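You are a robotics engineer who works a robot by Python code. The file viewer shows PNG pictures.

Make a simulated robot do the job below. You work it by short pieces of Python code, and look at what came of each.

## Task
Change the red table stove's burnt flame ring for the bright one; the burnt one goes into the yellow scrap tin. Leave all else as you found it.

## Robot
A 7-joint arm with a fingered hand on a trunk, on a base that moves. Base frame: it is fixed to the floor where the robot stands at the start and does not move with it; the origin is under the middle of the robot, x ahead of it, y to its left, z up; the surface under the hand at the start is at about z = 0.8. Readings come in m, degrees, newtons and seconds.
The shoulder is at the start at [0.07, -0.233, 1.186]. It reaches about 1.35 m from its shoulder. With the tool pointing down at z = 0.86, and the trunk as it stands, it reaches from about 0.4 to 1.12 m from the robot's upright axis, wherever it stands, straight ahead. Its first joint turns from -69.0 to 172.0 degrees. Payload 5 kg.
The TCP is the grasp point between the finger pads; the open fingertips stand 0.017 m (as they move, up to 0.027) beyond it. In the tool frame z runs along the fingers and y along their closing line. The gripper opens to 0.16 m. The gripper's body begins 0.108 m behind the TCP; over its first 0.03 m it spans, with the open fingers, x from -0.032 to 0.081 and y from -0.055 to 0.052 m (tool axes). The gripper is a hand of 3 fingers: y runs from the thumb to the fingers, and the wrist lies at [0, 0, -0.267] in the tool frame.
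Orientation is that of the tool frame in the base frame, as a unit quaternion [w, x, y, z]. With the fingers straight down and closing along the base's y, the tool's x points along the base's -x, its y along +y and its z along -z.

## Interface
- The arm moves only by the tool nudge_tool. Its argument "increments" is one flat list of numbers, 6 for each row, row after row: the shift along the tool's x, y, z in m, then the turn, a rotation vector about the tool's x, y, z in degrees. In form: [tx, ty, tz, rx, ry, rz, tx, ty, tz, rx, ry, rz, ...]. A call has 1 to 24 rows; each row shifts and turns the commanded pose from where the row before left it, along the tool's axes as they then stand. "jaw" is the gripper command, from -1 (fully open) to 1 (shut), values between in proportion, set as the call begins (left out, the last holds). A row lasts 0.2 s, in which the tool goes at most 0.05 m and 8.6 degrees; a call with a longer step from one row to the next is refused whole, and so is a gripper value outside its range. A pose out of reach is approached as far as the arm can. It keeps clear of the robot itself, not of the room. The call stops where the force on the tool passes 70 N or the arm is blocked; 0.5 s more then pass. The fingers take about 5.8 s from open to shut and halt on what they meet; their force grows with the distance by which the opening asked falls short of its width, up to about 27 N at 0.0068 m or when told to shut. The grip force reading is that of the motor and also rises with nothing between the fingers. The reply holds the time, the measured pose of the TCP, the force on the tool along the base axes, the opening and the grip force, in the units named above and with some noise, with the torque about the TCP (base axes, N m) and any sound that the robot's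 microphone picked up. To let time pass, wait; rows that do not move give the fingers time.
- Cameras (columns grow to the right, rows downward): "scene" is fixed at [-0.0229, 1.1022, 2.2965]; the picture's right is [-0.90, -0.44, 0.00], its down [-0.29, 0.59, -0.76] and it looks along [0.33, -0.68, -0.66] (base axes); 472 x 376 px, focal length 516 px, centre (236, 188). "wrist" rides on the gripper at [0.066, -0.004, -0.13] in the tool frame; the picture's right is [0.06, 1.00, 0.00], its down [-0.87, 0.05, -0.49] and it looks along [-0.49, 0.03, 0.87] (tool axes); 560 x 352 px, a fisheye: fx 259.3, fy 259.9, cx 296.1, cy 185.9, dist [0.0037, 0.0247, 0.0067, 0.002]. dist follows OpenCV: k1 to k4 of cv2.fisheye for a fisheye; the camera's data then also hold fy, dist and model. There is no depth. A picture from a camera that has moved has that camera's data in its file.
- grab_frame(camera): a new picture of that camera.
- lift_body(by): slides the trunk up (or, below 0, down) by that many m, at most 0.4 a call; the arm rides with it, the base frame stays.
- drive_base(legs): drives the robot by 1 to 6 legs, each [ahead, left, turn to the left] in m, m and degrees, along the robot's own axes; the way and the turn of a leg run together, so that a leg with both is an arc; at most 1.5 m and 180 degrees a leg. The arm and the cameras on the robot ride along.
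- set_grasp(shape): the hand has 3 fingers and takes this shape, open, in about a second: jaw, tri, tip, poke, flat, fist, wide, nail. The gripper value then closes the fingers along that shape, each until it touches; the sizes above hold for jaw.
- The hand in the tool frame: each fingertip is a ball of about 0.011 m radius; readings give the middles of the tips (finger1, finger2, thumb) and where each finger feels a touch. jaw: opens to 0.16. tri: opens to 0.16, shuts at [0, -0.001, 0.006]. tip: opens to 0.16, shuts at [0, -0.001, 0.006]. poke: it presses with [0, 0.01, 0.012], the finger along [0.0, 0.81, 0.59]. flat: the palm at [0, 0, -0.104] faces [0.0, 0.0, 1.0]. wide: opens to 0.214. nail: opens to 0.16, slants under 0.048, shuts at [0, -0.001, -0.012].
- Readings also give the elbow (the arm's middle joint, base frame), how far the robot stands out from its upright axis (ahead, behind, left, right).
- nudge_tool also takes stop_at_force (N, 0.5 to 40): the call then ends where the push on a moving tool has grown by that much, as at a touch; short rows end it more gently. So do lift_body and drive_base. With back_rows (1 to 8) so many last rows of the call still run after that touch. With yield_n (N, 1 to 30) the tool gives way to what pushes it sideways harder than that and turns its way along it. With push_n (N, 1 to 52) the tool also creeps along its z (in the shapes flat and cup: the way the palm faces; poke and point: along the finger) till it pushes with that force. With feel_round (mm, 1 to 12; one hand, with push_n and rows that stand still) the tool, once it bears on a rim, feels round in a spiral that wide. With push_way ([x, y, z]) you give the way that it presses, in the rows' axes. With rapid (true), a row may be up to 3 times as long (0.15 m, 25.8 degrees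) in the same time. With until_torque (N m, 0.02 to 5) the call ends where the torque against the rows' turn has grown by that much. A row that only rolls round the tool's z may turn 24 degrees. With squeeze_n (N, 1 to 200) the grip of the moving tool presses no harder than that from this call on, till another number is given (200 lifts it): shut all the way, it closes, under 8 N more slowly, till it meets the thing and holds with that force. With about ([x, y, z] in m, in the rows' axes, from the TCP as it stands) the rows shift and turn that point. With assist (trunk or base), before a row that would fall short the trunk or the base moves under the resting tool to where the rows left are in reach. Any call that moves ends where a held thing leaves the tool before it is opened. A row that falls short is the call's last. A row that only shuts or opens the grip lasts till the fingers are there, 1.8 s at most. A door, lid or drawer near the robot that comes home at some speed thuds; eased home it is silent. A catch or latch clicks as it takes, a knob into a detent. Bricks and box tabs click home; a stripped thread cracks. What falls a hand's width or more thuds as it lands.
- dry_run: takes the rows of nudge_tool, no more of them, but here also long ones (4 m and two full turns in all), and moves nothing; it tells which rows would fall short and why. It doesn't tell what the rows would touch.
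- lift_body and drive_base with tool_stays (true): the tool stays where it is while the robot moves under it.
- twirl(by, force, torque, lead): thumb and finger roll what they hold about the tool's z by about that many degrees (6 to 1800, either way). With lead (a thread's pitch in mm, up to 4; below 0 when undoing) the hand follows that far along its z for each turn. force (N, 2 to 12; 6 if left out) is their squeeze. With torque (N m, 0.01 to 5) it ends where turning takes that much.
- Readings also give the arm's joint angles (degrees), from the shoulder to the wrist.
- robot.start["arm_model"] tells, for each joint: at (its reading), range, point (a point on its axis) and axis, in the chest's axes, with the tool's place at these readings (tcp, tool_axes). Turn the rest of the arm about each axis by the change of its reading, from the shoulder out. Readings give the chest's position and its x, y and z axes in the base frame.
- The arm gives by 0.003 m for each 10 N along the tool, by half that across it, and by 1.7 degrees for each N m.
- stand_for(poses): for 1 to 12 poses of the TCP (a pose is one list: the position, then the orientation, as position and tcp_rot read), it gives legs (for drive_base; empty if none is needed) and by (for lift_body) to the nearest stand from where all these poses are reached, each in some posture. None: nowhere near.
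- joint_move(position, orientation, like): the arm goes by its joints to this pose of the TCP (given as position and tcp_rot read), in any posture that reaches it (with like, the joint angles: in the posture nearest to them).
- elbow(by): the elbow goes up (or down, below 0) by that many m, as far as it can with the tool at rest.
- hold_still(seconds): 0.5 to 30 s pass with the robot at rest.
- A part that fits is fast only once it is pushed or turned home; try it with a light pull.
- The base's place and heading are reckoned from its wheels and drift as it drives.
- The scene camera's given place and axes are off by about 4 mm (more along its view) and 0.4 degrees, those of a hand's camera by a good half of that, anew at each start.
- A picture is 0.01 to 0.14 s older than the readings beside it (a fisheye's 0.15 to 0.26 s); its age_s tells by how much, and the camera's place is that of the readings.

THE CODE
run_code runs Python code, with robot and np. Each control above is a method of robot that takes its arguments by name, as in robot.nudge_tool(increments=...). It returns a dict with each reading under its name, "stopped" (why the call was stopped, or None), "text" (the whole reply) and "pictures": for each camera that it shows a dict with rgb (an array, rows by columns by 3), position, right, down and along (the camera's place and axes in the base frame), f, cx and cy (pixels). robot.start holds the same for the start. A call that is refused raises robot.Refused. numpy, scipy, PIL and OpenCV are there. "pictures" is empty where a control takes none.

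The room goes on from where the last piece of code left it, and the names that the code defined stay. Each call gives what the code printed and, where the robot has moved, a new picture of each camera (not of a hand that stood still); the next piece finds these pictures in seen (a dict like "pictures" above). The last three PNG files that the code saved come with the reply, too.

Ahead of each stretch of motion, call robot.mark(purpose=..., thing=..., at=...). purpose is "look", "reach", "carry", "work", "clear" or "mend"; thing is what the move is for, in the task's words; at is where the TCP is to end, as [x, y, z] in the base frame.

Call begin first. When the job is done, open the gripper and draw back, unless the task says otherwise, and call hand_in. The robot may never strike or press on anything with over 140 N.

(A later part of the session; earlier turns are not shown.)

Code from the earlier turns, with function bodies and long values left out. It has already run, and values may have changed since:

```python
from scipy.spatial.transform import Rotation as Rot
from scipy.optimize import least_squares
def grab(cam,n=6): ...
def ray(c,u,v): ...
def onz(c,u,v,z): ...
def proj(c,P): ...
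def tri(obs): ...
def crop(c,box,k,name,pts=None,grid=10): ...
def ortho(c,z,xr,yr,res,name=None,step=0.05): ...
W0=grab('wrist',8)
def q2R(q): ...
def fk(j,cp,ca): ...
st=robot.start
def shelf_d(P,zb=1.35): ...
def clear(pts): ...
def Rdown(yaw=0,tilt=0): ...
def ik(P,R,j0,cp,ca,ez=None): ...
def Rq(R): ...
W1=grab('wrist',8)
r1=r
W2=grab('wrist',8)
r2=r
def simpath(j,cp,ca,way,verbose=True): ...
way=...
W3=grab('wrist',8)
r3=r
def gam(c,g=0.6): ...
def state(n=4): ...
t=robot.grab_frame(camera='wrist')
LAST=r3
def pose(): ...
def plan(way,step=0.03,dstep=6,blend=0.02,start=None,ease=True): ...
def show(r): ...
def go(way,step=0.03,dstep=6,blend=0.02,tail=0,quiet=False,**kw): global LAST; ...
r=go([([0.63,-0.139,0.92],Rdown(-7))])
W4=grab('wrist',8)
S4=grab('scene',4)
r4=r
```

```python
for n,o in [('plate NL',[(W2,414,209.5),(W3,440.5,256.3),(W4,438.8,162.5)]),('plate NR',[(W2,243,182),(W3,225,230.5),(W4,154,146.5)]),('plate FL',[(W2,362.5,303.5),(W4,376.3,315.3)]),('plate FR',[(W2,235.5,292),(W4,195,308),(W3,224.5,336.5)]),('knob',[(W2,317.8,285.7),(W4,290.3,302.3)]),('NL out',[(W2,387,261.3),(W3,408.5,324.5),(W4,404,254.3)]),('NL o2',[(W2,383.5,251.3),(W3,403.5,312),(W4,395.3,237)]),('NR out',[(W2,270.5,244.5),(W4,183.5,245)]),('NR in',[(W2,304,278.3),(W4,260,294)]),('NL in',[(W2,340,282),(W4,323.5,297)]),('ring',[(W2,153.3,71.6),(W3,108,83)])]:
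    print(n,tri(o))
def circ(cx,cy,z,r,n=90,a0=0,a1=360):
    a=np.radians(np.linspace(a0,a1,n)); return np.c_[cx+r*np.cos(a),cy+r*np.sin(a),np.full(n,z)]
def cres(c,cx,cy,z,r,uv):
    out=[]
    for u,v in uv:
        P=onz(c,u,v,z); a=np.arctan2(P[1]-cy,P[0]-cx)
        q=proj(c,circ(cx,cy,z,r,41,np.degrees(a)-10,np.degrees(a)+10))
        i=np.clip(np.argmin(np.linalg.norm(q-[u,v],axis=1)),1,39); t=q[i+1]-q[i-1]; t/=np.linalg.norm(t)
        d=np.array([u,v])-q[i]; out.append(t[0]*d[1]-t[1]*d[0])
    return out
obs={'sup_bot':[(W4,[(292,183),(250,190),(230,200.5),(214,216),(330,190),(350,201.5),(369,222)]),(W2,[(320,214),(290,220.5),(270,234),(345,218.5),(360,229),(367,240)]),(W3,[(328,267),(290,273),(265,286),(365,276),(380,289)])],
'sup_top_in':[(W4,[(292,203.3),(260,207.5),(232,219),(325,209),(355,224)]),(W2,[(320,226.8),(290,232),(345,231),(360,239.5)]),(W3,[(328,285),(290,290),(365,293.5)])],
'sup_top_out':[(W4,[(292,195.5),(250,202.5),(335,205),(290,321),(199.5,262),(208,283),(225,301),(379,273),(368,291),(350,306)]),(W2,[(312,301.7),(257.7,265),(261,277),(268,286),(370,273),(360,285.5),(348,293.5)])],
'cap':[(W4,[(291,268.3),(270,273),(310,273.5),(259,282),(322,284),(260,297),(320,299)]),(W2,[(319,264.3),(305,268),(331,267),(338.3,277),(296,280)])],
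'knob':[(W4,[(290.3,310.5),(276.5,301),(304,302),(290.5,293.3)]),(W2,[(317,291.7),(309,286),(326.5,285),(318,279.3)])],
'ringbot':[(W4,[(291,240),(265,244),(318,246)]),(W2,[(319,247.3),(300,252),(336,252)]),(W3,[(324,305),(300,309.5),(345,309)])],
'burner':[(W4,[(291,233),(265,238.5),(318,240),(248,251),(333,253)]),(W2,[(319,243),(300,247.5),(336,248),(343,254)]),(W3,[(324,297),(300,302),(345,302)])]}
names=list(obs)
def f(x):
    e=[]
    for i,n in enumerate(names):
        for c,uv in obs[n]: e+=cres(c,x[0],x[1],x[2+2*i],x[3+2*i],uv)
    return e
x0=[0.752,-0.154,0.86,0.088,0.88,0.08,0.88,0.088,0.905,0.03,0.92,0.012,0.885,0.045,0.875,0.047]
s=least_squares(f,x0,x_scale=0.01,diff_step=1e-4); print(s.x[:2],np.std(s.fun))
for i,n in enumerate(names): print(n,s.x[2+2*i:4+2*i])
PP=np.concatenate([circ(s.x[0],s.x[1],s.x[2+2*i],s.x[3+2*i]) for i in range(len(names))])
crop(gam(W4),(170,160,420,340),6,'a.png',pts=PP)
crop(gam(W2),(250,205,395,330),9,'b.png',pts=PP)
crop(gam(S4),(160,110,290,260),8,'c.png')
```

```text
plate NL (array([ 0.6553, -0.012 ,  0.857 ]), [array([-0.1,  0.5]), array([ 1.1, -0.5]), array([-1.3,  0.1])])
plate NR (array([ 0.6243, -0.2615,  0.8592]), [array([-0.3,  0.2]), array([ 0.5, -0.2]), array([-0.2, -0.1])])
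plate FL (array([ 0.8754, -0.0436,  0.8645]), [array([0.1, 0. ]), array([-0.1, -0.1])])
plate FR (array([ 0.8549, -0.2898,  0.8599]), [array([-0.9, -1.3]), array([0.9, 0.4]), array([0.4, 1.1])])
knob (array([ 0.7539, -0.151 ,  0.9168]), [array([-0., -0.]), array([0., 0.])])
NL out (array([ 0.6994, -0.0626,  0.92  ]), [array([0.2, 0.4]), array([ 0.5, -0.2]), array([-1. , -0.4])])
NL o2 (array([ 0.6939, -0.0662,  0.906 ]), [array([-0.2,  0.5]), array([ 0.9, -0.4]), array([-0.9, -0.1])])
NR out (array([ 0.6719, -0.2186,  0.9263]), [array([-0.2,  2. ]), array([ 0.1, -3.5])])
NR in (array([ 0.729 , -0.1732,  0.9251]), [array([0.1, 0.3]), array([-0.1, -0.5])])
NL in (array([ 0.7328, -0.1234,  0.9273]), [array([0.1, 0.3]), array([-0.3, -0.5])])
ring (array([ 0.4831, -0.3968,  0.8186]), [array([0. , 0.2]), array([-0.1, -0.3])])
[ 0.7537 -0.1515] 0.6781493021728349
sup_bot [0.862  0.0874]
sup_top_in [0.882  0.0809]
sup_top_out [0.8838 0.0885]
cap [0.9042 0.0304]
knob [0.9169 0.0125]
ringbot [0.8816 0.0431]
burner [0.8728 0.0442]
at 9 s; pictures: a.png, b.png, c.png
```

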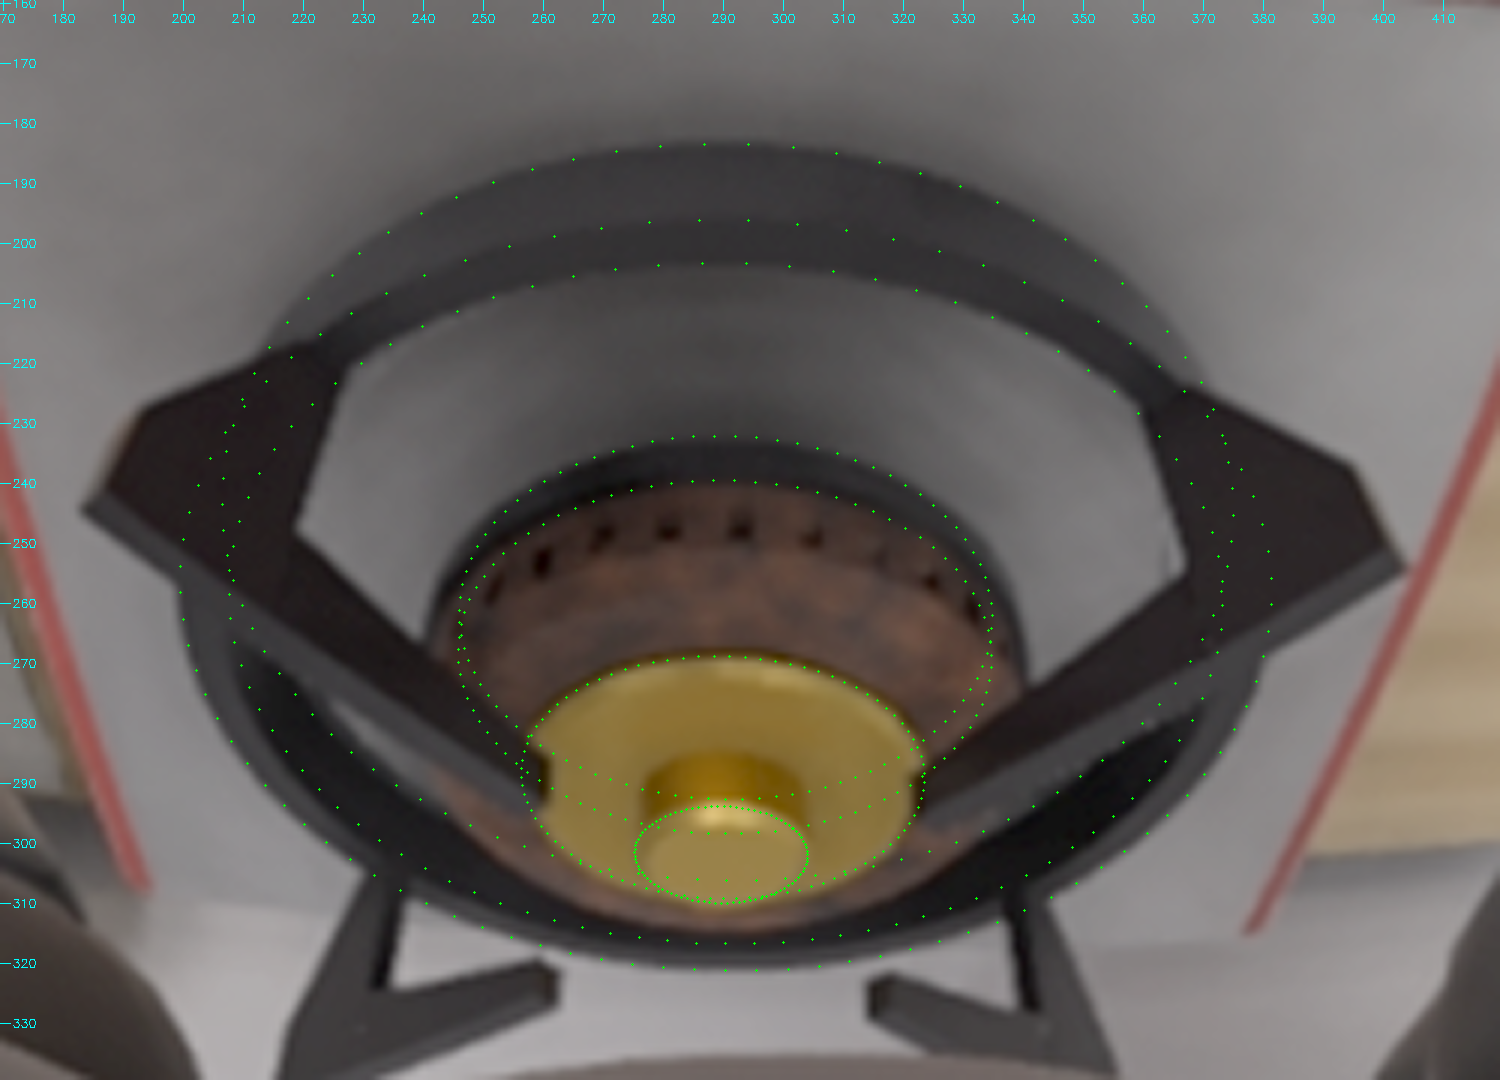

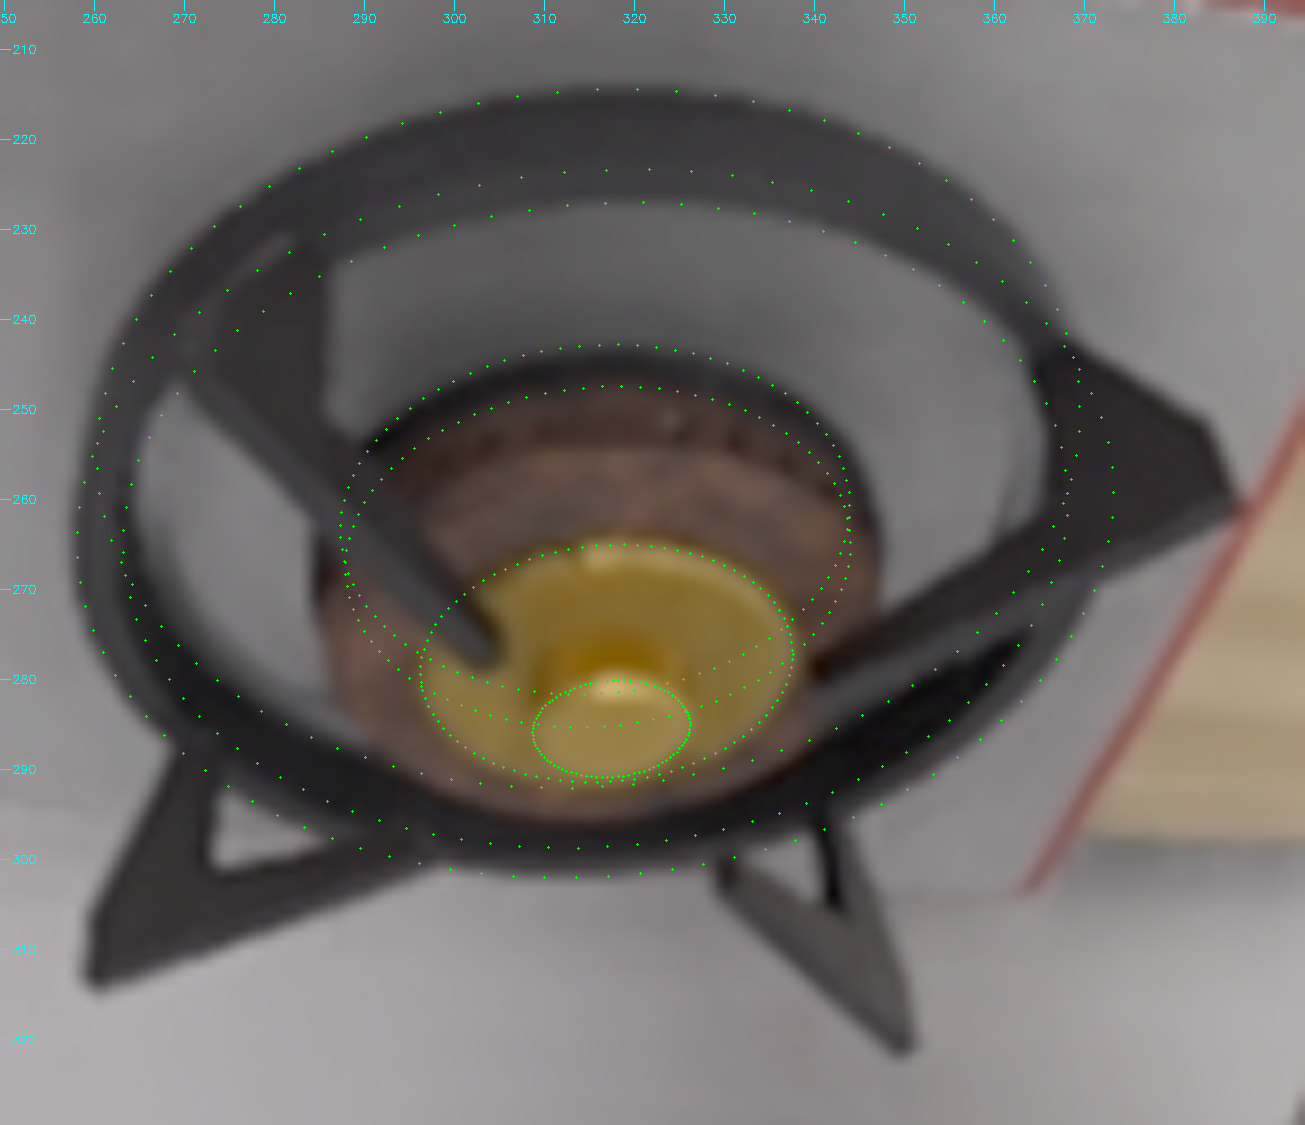

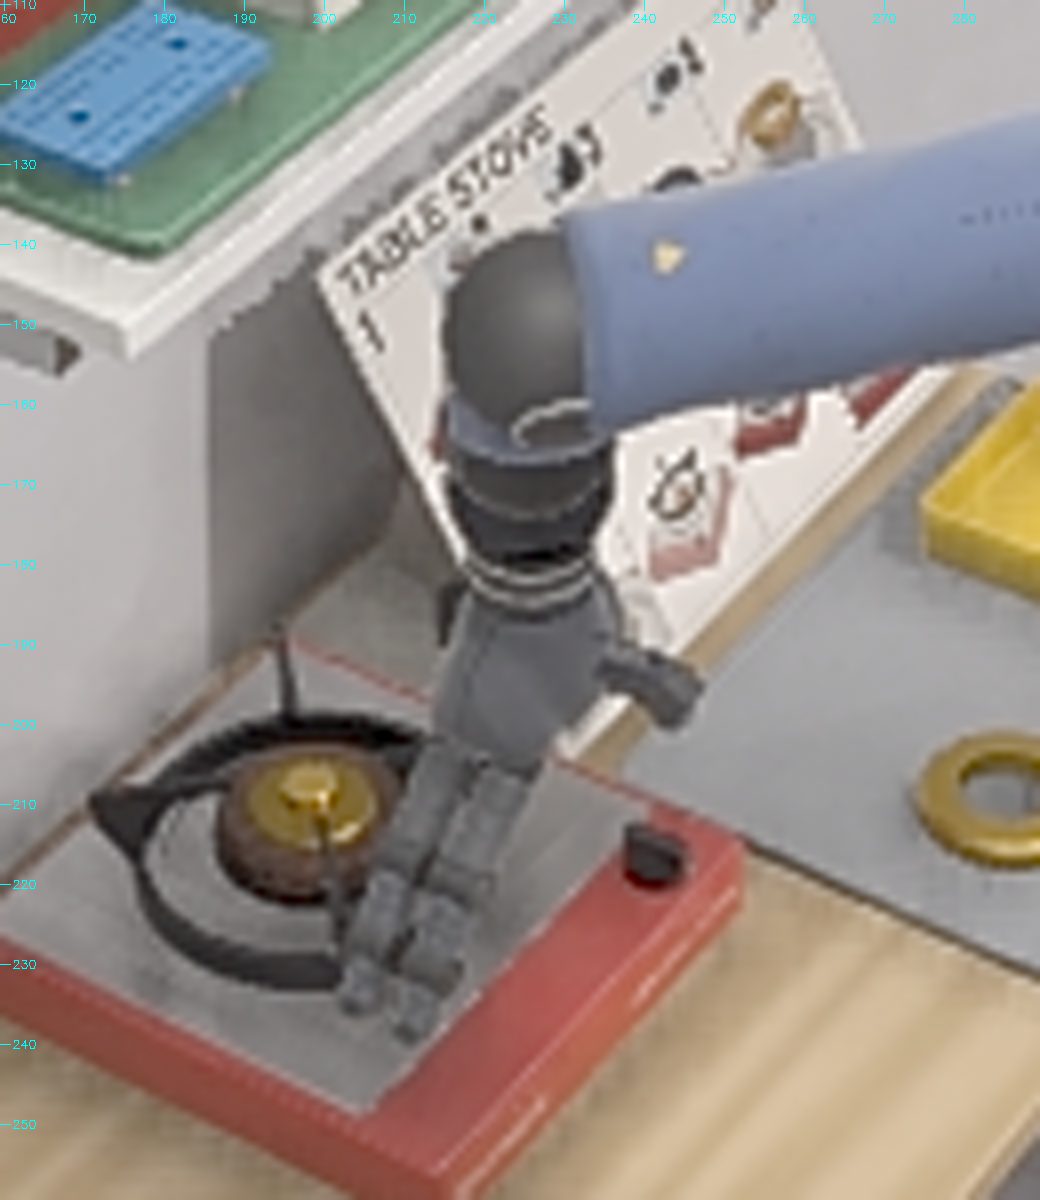

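```python
def camT(c,r):
    Rt=q2R(r['tcp_rot']); M=np.array([c['right'],c['down'],c['along']]).T
    return Rt.inv().apply(c['position']-np.array(r['position'])), Rt.inv()*Rot.from_matrix(M)
cs=[camT(c,r) for c,r in [(W0,st),(W1,r1),(W2,r2),(W3,r3),(W4,r4)]]
for a,b in cs: print(a,b.as_rotvec(degrees=True))
print(camT(r4['pictures']['wrist'],r4)[0],camT(st['pictures']['wrist'],st)[0])
CT=np.mean([a for a,b in cs],0); CR=Rot.concatenate([b for a,b in cs]).mean()
def tcp_of(c):
    Rt=Rot.from_matrix(np.array([c['right'],c['down'],c['along']]).T)*CR.inv()
    return c['position']-Rt.apply(CT),Rt
def pose(): return tcp_of(grab('wrist',4))
print(pose()[0])
r=robot.elbow(by=-0.08); show(r)
BX,BY=0.7537,-0.1515
simpath(r['joint angles'],r['chest position'],r['chest axes'],[('over',[BX,BY,0.905],-7,0),('g',[BX,BY,0.876],-7,0),('up',[BX,BY,0.93],-7,0),('up',[BX-.06,BY,0.945],-7,0)])
```

```text
[ 0.0665 -0.0058 -0.1308] [-23.5234 -22.1512  84.3804]
[ 0.0655 -0.0058 -0.1299] [-23.5629 -22.1613  84.4146]
[ 0.0669 -0.0037 -0.1293] [-23.6822 -22.1309  84.4378]
[ 0.066  -0.0048 -0.1295] [-23.7565 -22.0724  84.4087]
[ 0.0669 -0.0041 -0.1299] [-23.5957 -22.153   84.4805]
Traceback (most recent call last):
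  File "code17", line 7, in <module>
    print(camT(r4['pictures']['wrist'],r4)[0],camT(st['pictures']['wrist'],st)[0])
               ~~~~~~~~~~~~~~^^^^^^^^^
KeyError: 'wrist'
at 9 s; pictures: none, as the robot has not moved
```

```python
CT=np.mean([a for a,b in cs]+[np.array([0.066,-0.004,-0.13])]*4,0); CR=Rot.concatenate([b for a,b in cs]).mean()
def tcp_of(c):
    Rt=Rot.from_matrix(np.array([c['right'],c['down'],c['along']]).T)*CR.inv()
    return c['position']-Rt.apply(CT),Rt
def pose(): return tcp_of(grab('wrist',4))
print([robot.grab_frame(camera='wrist')['pictures']['wrist']['position'] for i in range(4)])
print(pose()[0])
r=robot.elbow(by=-0.08); show(r); LAST=r
BX,BY=0.7537,-0.1515
simpath(r['joint angles'],r['chest position'],r['chest axes'],[('over',[BX,BY,0.905],-7,0),('g',[BX,BY,0.876],-7,0),('up',[BX,BY,0.93],-7,0),('up',[BX-.06,BY,0.945],-7,0)])
```

```text
[array([ 0.5627, -0.1353,  1.0508]), array([ 0.5627, -0.1353,  1.0508]), array([ 0.5627, -0.1353,  1.0508]), array([ 0.5627, -0.1353,  1.0508])]
[ 0.6289 -0.1385  0.9209]
clock: 10.7
position: [0.6292, -0.1371, 0.921]
tcp_rot: [0.0, 0.059, 0.998, 0.001]
wrist_force: [0.5, -0.2, 0.0]
moment: [-0.03, 0.02, 0.0]
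opening: 0.2139
grip_force: 0.0
shape: wide
fingertips: [[0.0149, 0.1191, -0.0122], [-0.0144, 0.1191, -0.0103], [-0.0002, -0.1182, -0.0149]]
joint angles: [-15.6, 118.7, 17.3, 114.1, -77.7, 24.6, 42.3]
elbow: [0.2211, -0.2798, 1.3478]
robot x, y, heading: [0.0389, 0.4402, 0.5]
chest position: [0.0423, 0.4319, 1.0841]
shelf {'elb': 0.325, 'fore': 0.031, 'ball': 0.031} stopped None
   over [-32. 128.  22.  97. -69.  29.  38.] 0.0 [ 0.34 -0.23  1.37] [ 0.73 -0.11  1.25] 0.016
   g [-34. 127.  22.  98. -67.  27.  39.] 0.0 [ 0.34 -0.23  1.35] [ 0.73 -0.12  1.23] 0.038
   up [-31. 129.  22.  96. -71.  31.  37.] 0.0 [ 0.33 -0.22  1.38] [ 0.73 -0.11  1.28] -0.002
   up [-23. 125.  20. 104. -75.  29.  38.] 0.0 [ 0.27 -0.25  1.37] [ 0.67 -0.11  1.29] -0.001
at 11 s; pictures: scene, wrist
```

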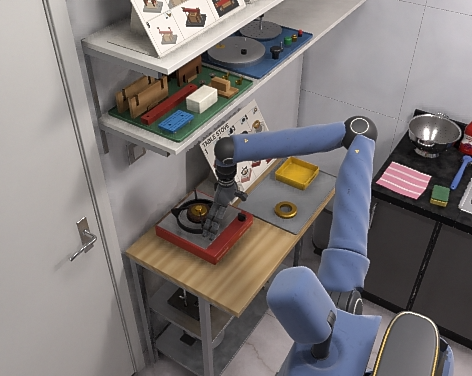

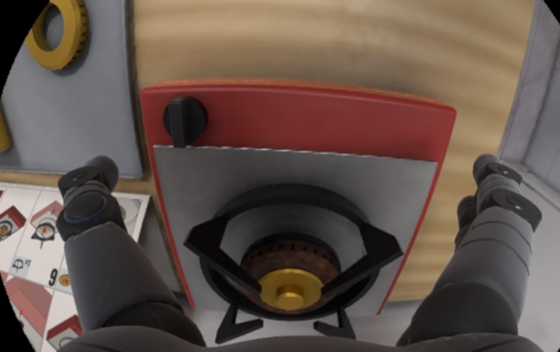

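```python
r=go([([BX,BY,0.905],Rdown(-7))],step=0.025)
W5=grab('wrist',8); S5=grab('scene',4); r5=r
print(tcp_of(W5)[0])
crop(gam(W5),(100,0,480,300),4,'a.png',pts=PP)
crop(gam(S5),(140,90,290,260),6,'b.png')
```

```text
clock: 12.3
position: [0.7528, -0.1514, 0.9045]
tcp_rot: [0.0, 0.063, 0.998, 0.0]
wrist_force: [0.2, -0.5, -0.3]
moment: [0.0, -0.03, 0.02]
opening: 0.2139
grip_force: 0.0
shape: wide
fingertips: [[0.0149, 0.1191, -0.0122], [-0.0144, 0.1191, -0.0103], [-0.0002, -0.1182, -0.0149]]
joint angles: [-30.3, 130.1, 18.6, 98.8, -66.1, 30.2, 40.4]
elbow: [0.3307, -0.2144, 1.3857]
joints allow a turn about the tool's z of: [130.0, -220.0]
robot x, y, heading: [0.0389, 0.4402, 0.5]
chest position: [0.0423, 0.4318, 1.0844]
shelf {'elb': 0.226, 'fore': 0.011, 'ball': 0.045} stopped None
[ 0.7521 -0.1514  0.9038]
at 12 s; pictures: scene, wrist, a.png, b.png
```

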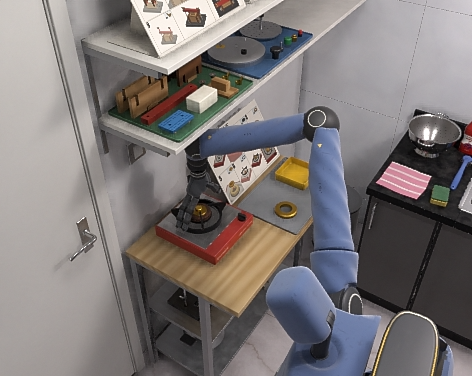

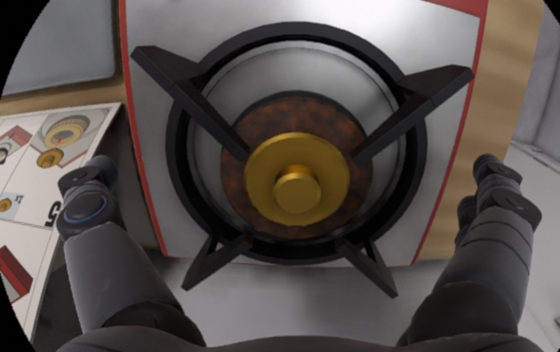

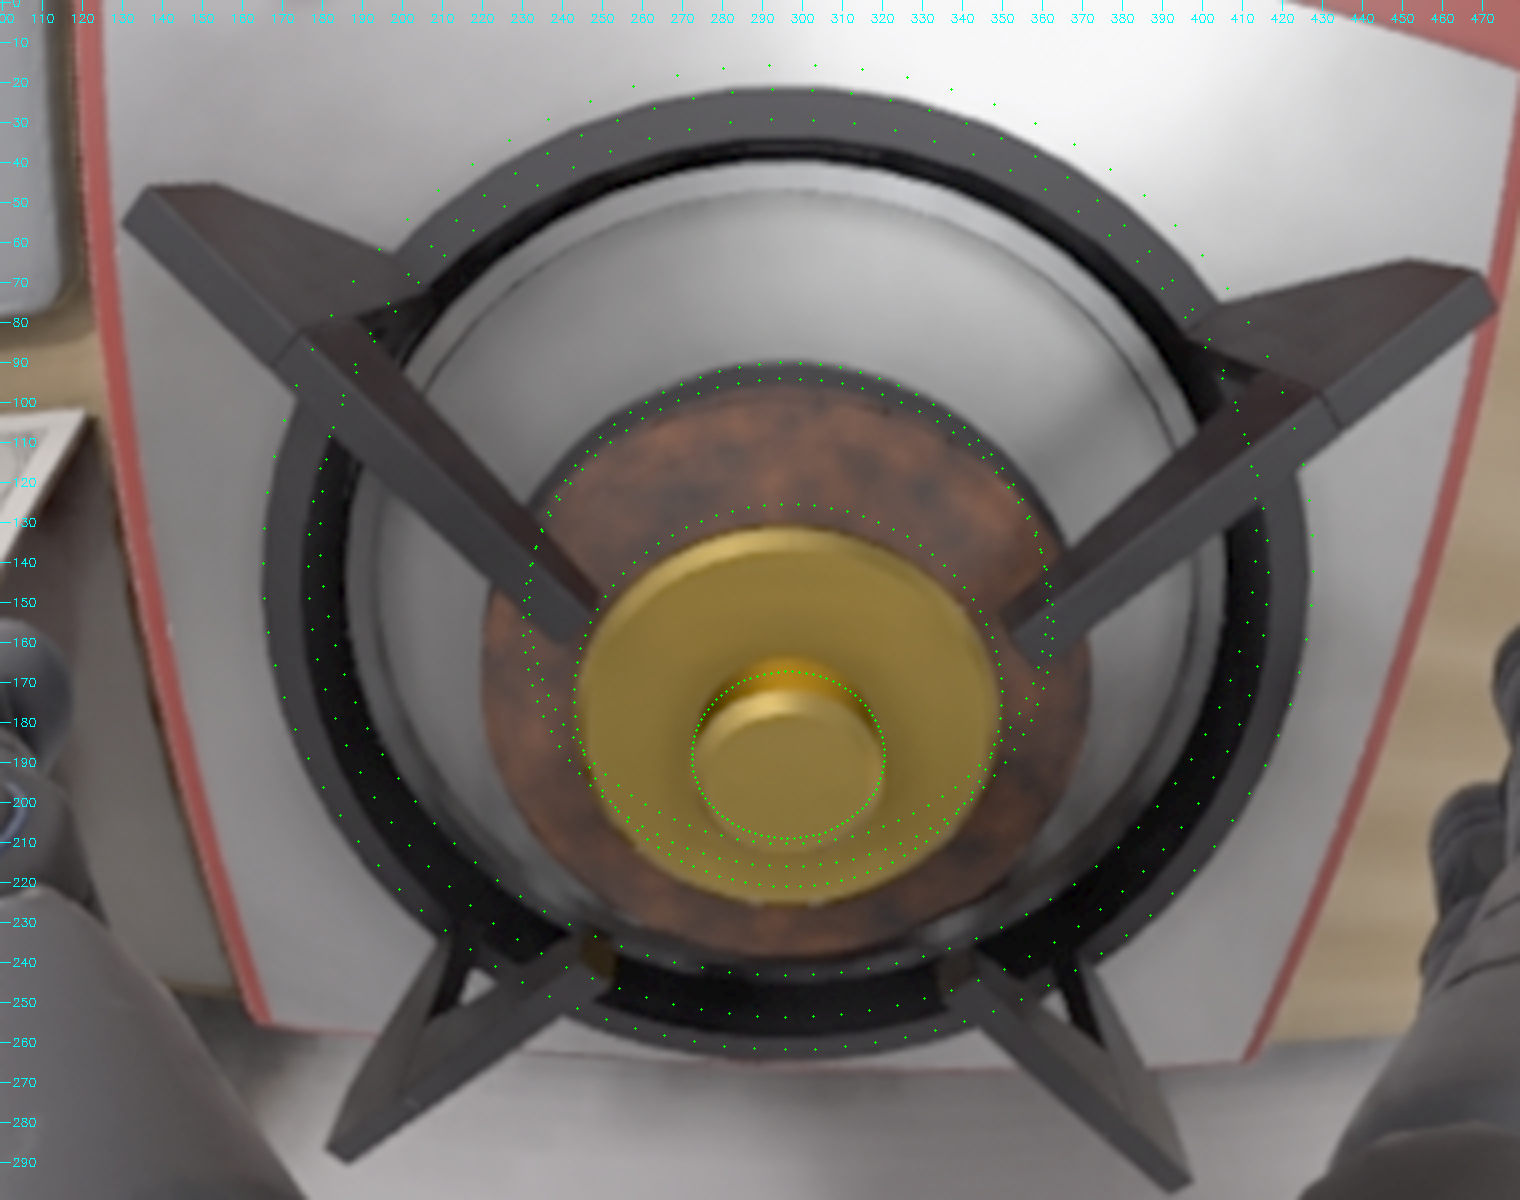

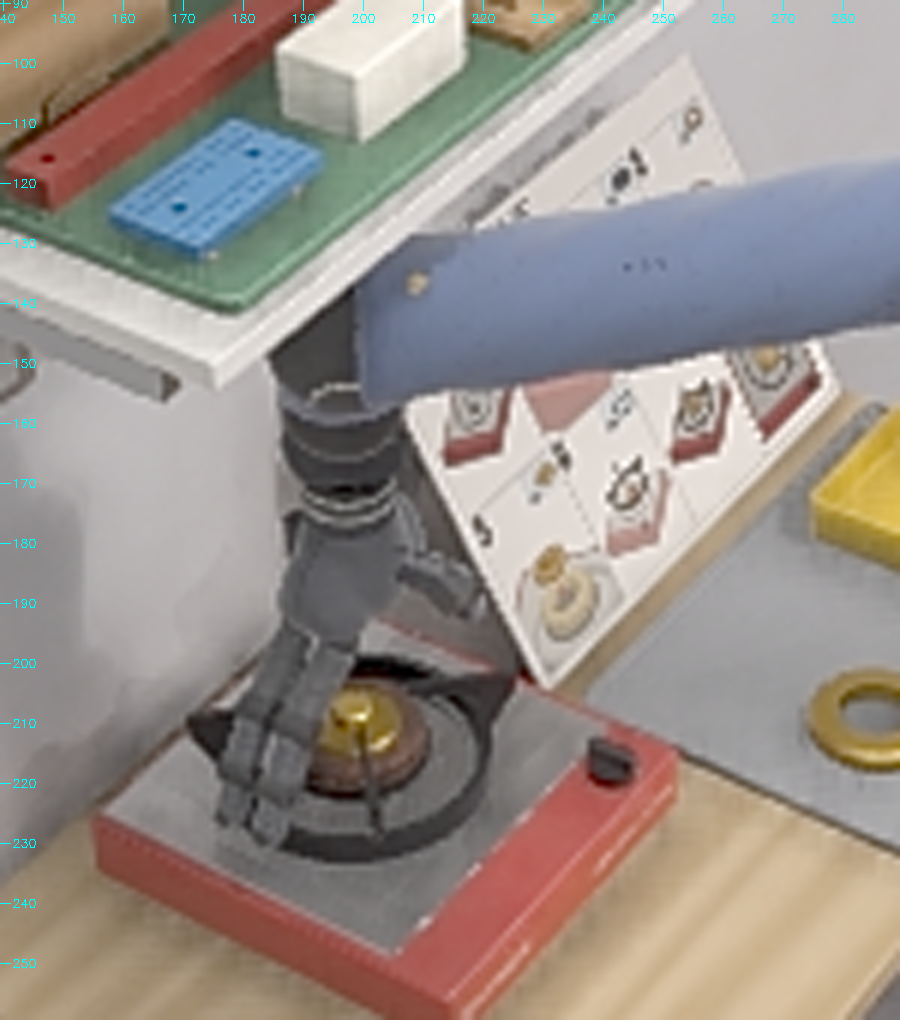

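```python
from scipy.ndimage import map_coordinates, gaussian_filter
def snap(c,uv,ctr,w=3):
    im=[gaussian_filter(c['rgb'][...,i].astype(float),0.6) for i in range(3)]
    out=[]
    for u,v in uv:
        d=np.array([u,v])-ctr; d/=np.linalg.norm(d); t=np.linspace(-w,w,61)
        pr=np.stack([map_coordinates(a,[v+t*d[1],u+t*d[0]],order=3) for a in im],1)
        g=np.linalg.norm(np.gradient(pr,axis=0),axis=1); k=np.argmax(g); out.append((u+t[k]*d[0],v+t[k]*d[1]))
    return out
obs['sup_top_out'].append((W5,snap(W5,[(297,21),(255,27.5),(215,48),(340,28.5),(385,55),(165,145),(169,112),(426.5,148),(424,125),(175,194),(195,223),(412,201),(388,228),(296,264),(265,261),(325,262)],np.array([296,143.]))))
obs['sup_top_in'].append((W5,snap(W5,[(297,34),(255,41),(340,41.5),(385,71),(175,145),(416.5,148),(185,193),(400,202),(296,258.5)],np.array([296,145.]),2)))
obs['cap'].append((W5,snap(W5,[(297,131),(265,141),(328,141),(243.5,178),(350,180),(257,210),(335,211),(296,226)],np.array([296.5,179.]))))
obs['knob'].append((W5,snap(W5,[(297,171.5),(272.5,192),(320.7,193),(296.5,213)],np.array([296.5,192.]),1.5)))
obs['burner'].append((W5,snap(W5,[(297,89.5),(260,99),(335,100),(236,122),(360,125)],np.array([296.5,158.]))))
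obs['ringbot'].append((W5,[(297,95.5),(265,103),(330,104)]))
obs['ringtop']=[(W5,snap(W5,[(219.5,165),(372,168),(226,196),(243,218),(365,197),(350,217),(296,238.5)],np.array([296,168.]))),(W4,[(290,314.8),(255,303),(325,304),(240.5,272)]),(W2,[(314,295.8),(286,277),(293,288),(337,287),(346.5,274)])]
names=list(obs)
s=least_squares(f,list(s.x)+[0.896,0.045],x_scale=0.01,diff_step=1e-4); print(s.x[:2],np.std(s.fun))
for i,n in enumerate(names): print(n,s.x[2+2*i:4+2*i])
PP=np.concatenate([circ(s.x[0],s.x[1],s.x[2+2*i],s.x[3+2*i]) for i in range(len(names))])
print(tri([(W2,362.5,303.5),(W4,376.3,315.3),(W5,409.5,265)]),tri([(W2,235.5,292),(W4,195,308),(W5,167.5,255.5)]))
print(tri([(W2,414,209.5),(W3,440.5,256.3),(W4,438.8,162.5),(W5,480,18)]))
P,Rt=tcp_of(W5)
tips=P+Rt.apply(np.array(r5['fingertips']))
def ball(c,C,rad=0.011):
    d=C-c['position']; d/=np.linalg.norm(d); a=np.cross(d,[1,0,0]); a/=np.linalg.norm(a); b=np.cross(d,a)
    t=np.linspace(0,2*np.pi,40)[:,None]; return C+rad*(np.cos(t)*a+np.sin(t)*b)
crop(gam(W5),(40,0,540,300),3,'a.png',pts=np.concatenate([PP]+[ball(W5,t) for t in tips]),grid=20)
```

```text
[ 0.7586 -0.152 ] 0.8529979779216614
sup_bot [0.86   0.0904]
sup_top_in [0.8798 0.0837]
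sup_top_out [0.88   0.0909]
cap [0.9005 0.031 ]
knob [0.9131 0.0129]
ringbot [0.8809 0.0469]
burner [0.8744 0.0495]
ringtop [0.8951 0.0473]
(array([ 0.8917, -0.0382,  0.8543]), [array([-0.2,  0.5]), array([ 0.3, -0.4]), array([-0. , -0.5])]) (array([ 0.8528, -0.2883,  0.8633]), [array([-0.6, -0.5]), array([0.8, 1.6]), array([ 0.1, -1.3])])
(array([ 0.6547, -0.0126,  0.8579]), [array([-0.1,  0.5]), array([ 1.3, -0.4]), array([-1.2, -0.1]), array([-0.3,  0.1])])
at 12 s; pictures: a.png
```

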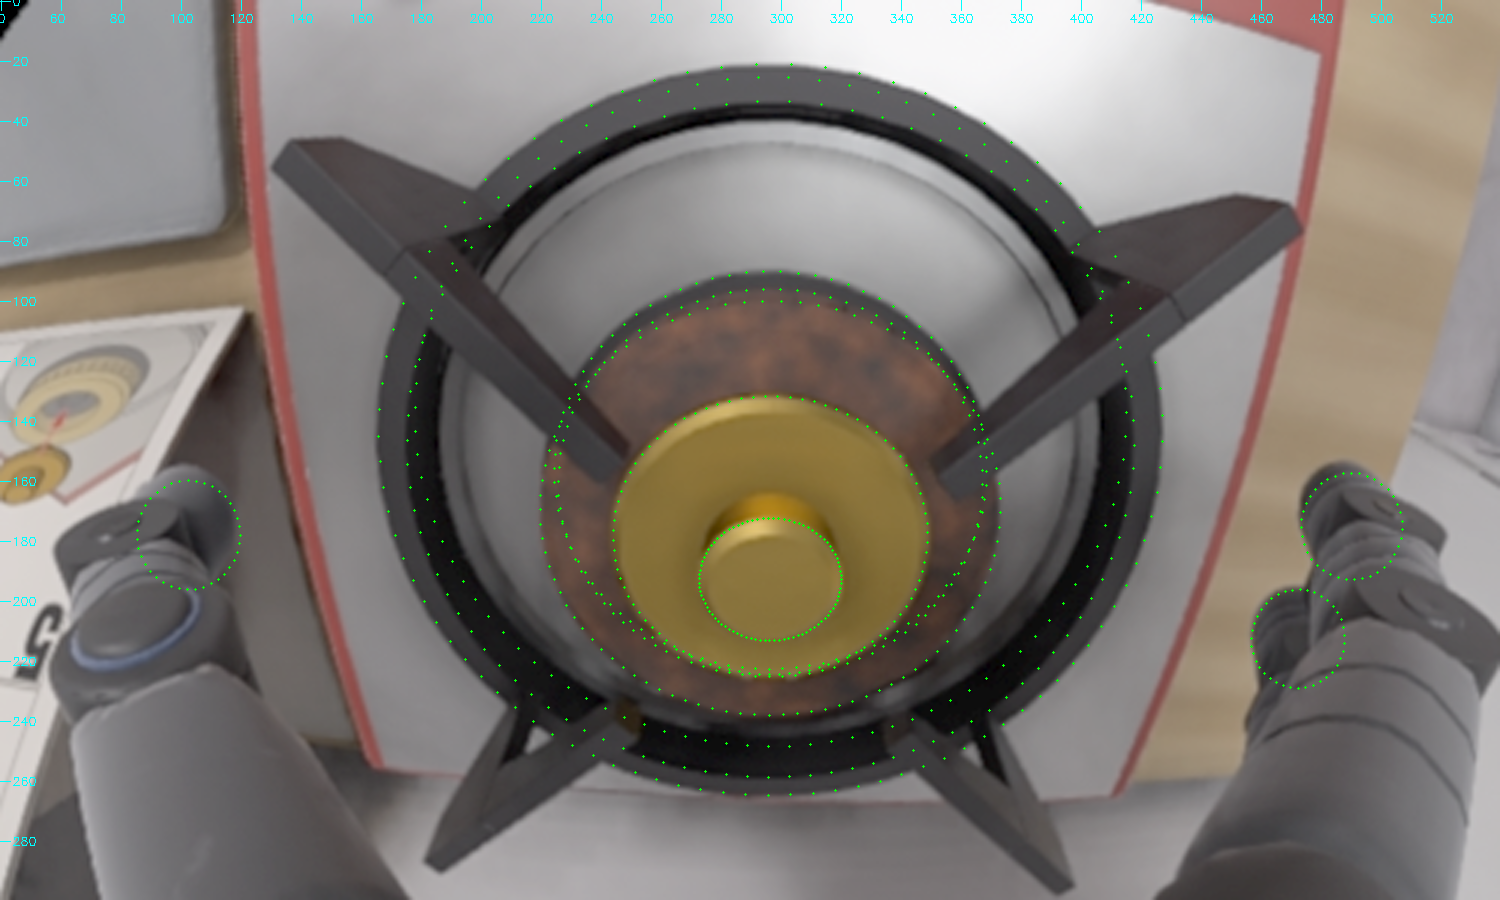

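```python
BX,BY=0.759,-0.152
r=go([([BX,BY,0.871],Rdown(-7))],step=0.012,jaw=-0.86)
W6=grab('wrist',6); r6=r; P,Rt=tcp_of(W6); print(P,P+Rt.apply(np.array(r['fingertips'])))
tips=P+Rt.apply(np.array(r['fingertips']))
crop(gam(W6),(40,0,540,320),3,'a.png',pts=np.concatenate([PP]+[ball(W6,t) for t in tips]),grid=20)
```

```text
clock: 13.5
position: [0.7592, -0.1517, 0.8717]
tcp_rot: [0.001, 0.063, 0.998, -0.001]
wrist_force: [0.1, 0.0, 0.0]
moment: [-0.01, 0.01, -0.03]
opening: 0.2012
grip_force: 0.1
shape: wide
fingertips: [[0.015, 0.1086, -0.0065], [-0.0151, 0.109, -0.006], [-0.0001, -0.1107, -0.0086]]
joint angles: [-33.2, 129.7, 18.8, 98.6, -63.7, 28.3, 41.3]
elbow: [0.345, -0.2193, 1.3732]
joints allow a turn about the tool's z of: [130.0, -220.0]
robot x, y, heading: [0.0389, 0.4402, 0.5]
chest position: [0.0424, 0.4316, 1.0844]
shelf {'elb': 0.212, 'fore': 0.032, 'ball': 0.076} stopped None
[ 0.7591 -0.1513  0.8716] [[ 0.7581 -0.0416  0.8778]
 [ 0.788  -0.0451  0.8773]
 [ 0.745  -0.2611  0.8805]]
at 13 s; pictures: scene, wrist, a.png
```

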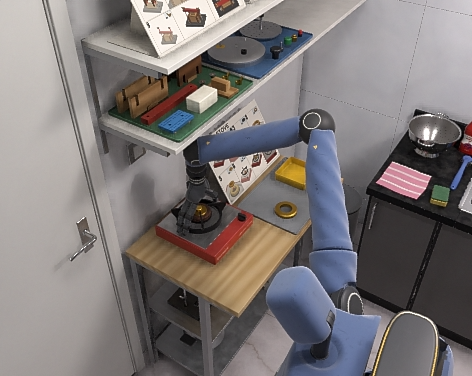

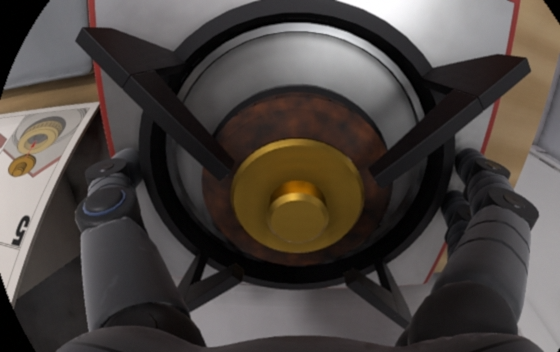

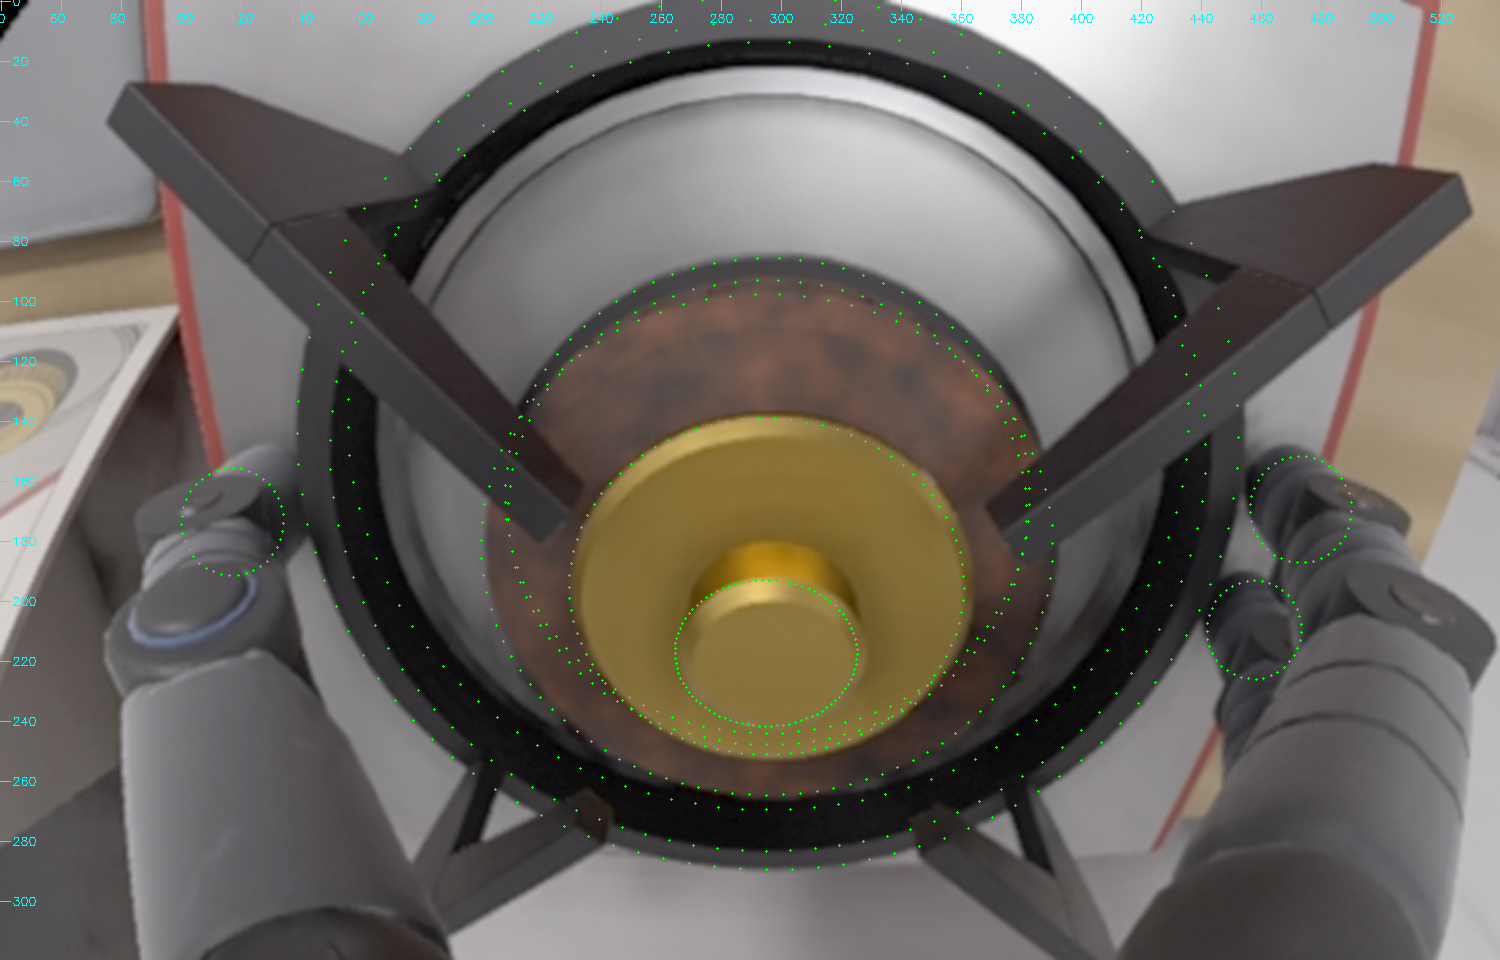

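```python
r=robot.nudge_tool(increments=[0,0,0.0015,0,0,0]+[0]*18,jaw=1); LAST=r; show(r)
W7=grab('wrist',6); r7=r; P,Rt=tcp_of(W7); SUP_P,SUP_R=P,Rt; print(P,P+Rt.apply(np.array(r['fingertips'])))
crop(gam(W7),(40,0,540,320),3,'a.png',grid=20)
```

```text
clock: 14.7
position: [0.7597, -0.1509, 0.8724]
tcp_rot: [0.001, 0.063, 0.998, 0.002]
wrist_force: [-0.5, 1.0, 3.7]
mean force: [0.24, 0.46, 2.09]
moment: [0.16, -0.02, -0.02]
opening: 0.1804
grip_force: 26.8
shape: wide
fingertips: [[0.0148, 0.1008, 0.0006], [-0.0147, 0.0997, 0.0009], [-0.0002, -0.1021, -0.0024]]
touch: [[0.0137, 0.0944, -0.0012], [-0.0132, 0.0934, -0.0029], [-0.0005, -0.0934, -0.008]]
joint angles: [-33.3, 129.5, 18.8, 98.5, -63.6, 28.4, 41.2]
elbow: [0.3453, -0.2198, 1.373]
joints allow a turn about the tool's z of: [130.0, -220.0]
robot x, y, heading: [0.0389, 0.4402, 0.5]
chest position: [0.0422, 0.4321, 1.0845]
shelf {'elb': 0.212, 'fore': 0.033, 'ball': 0.077} stopped None
[ 0.7598 -0.1515  0.8714] [[ 0.7579 -0.0496  0.8712]
 [ 0.7871 -0.0544  0.8709]
 [ 0.7471 -0.2528  0.8734]]
at 15 s; pictures: scene, wrist, a.png
```

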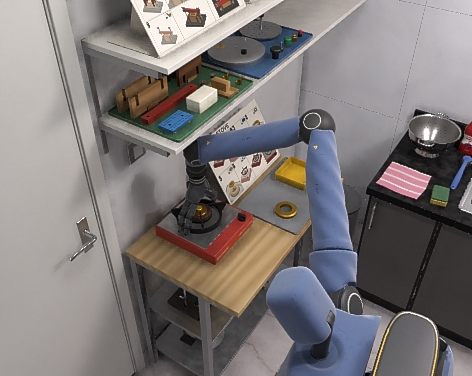

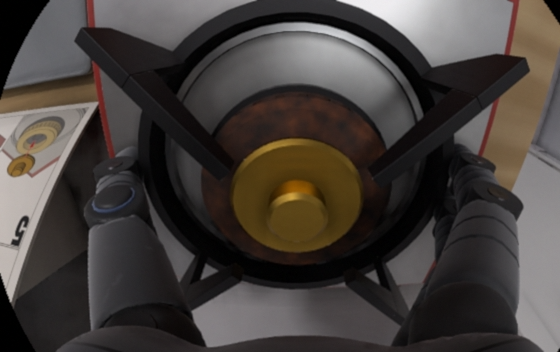

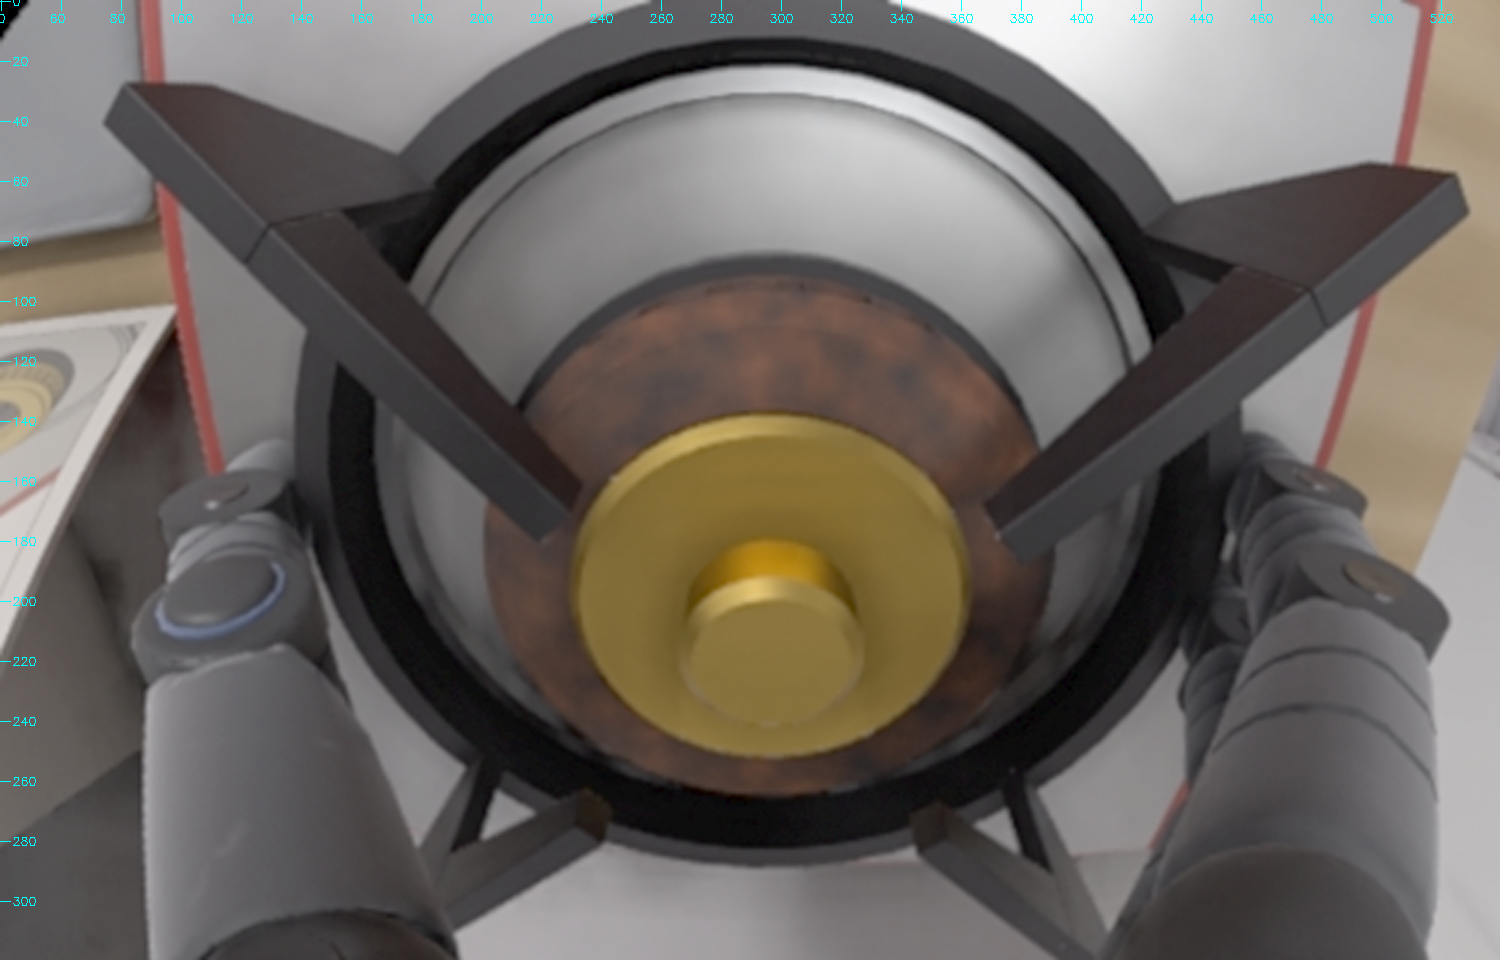

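```python
cor=tri([(W2,508.5,77),(W3,556,93)]); print(cor)
print([onz(W3,u,v,0.8) for u,v in [(556,93),(358,0),(470,44),(524,168)]])
print('stove corners',onz(W4,456.5,110,0.857),onz(W4,140,88,0.857))
EX=np.array([np.cos(np.radians(-7)),np.sin(np.radians(-7)),0]); EY=np.array([-EX[1],EX[0],0])
TC=onz(W3,556,93,0.8); SC=onz(W4,456.5,110,0.857)
print('stove corner rel',(SC-TC)@EX,(SC-TC)@EY)
B0=np.array([SUP_P[0],SUP_P[1],0]); Z=np.array([0,0,1.])
PK=TC+0.092*EX-0.10*EY; PK[2]=0; print(PK,np.linalg.norm((SC-PK)[:2]))
simpath(r['joint angles'],r['chest position'],r['chest axes'],[('a',B0+Z*0.895,-7,0),('b',B0-0.01*EX+Z*0.915,-7,5),('c',B0-0.05*EX+Z*0.926,-7,9),('d',B0-0.15*EX+Z*0.926,-7,9),('e',PK+Z*0.90,-7,0),('f',PK+Z*0.81,-7,0)])
robot.mark(purpose="carry",thing="pan support",at=[float(PK[0]),float(PK[1]),0.812])
r=go([(B0+Z*0.893,Rdown(-7))],step=0.008,tail=3)
W8=grab('wrist',4); crop(gam(W8),(40,0,540,320),3,'a.png',grid=20)
```

```text
(array([0.4357, 0.1364, 0.8042]), [array([-0.4,  1.5]), array([ 0.6, -1.8])])
[array([0.4379, 0.142 , 0.8   ]), array([ 0.4022, -0.1493,  0.8   ]), array([ 0.4187, -0.0213,  0.8   ]), array([0.551 , 0.1304, 0.8   ])]
stove corners [ 0.6062 -0.0009  0.857 ] [ 0.5729 -0.2631  0.857 ]
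stove corner rel 0.18451888144150574 -0.12134492364330109
[0.517  0.0316 0.    ] 0.09494919266916257
   a [-32. 130.  19.  97. -65.  30.  39.] 0.0 [ 0.34 -0.21  1.38] [ 0.73 -0.11  1.24] 0.018
   b [-27. 127.  18. 102. -64.  26.  41.] 0.0 [ 0.3  -0.23  1.38] [ 0.7  -0.11  1.26] 0.017
   c [-19. 122.  16. 109. -66.  20.  43.] 0.0 [ 0.25 -0.26  1.36] [ 0.64 -0.11  1.27] 0.026
   d [ -3. 115.   8. 121. -74.  17.  46.] 0.0 [ 0.16 -0.3   1.32] [ 0.54 -0.1   1.28] 0.041
   e [-12. 123.  20. 139. -67.  24.  71.] 0.0 [ 0.22 -0.26  1.39] [0.48 0.05 1.25] 0.091
   f [-23. 121.  18. 140. -63.  12.  71.] 0.0 [ 0.26 -0.27  1.35] [0.5  0.04 1.17] 0.164
clock: 16.2
position: [0.7593, -0.1504, 0.9014]
tcp_rot: [-0.003, 0.061, 0.998, 0.001]
wrist_force: [-2.8, 1.4, 12.5]
mean force: [-1.7, -0.11, 11.71]
moment: [0.11, 0.03, 0.0]
opening: 0.1573
grip_force: 27.1
shape: wide
fingertips: [[0.015, 0.0817, 0.0096], [-0.0149, 0.0814, 0.0101], [-0.0002, -0.0815, 0.0094]]
touch: [[0.0114, 0.0849, 0.0177], [-0.0118, 0.0849, 0.0182], [-0.0041, -0.0881, 0.0175]]
joint angles: [-31.7, 130.7, 18.7, 97.6, -65.2, 30.7, 39.8]
elbow: [0.3412, -0.2093, 1.3858]
joints allow a turn about the tool's z of: [130.0, -220.0]
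robot x, y, heading: [0.0388, 0.4402, 0.5]
chest position: [0.0416, 0.4332, 1.0853]
shelf {'elb': 0.218, 'fore': 0.011, 'ball': 0.049} stopped None
at 16 s; pictures: scene, wrist, a.png
```

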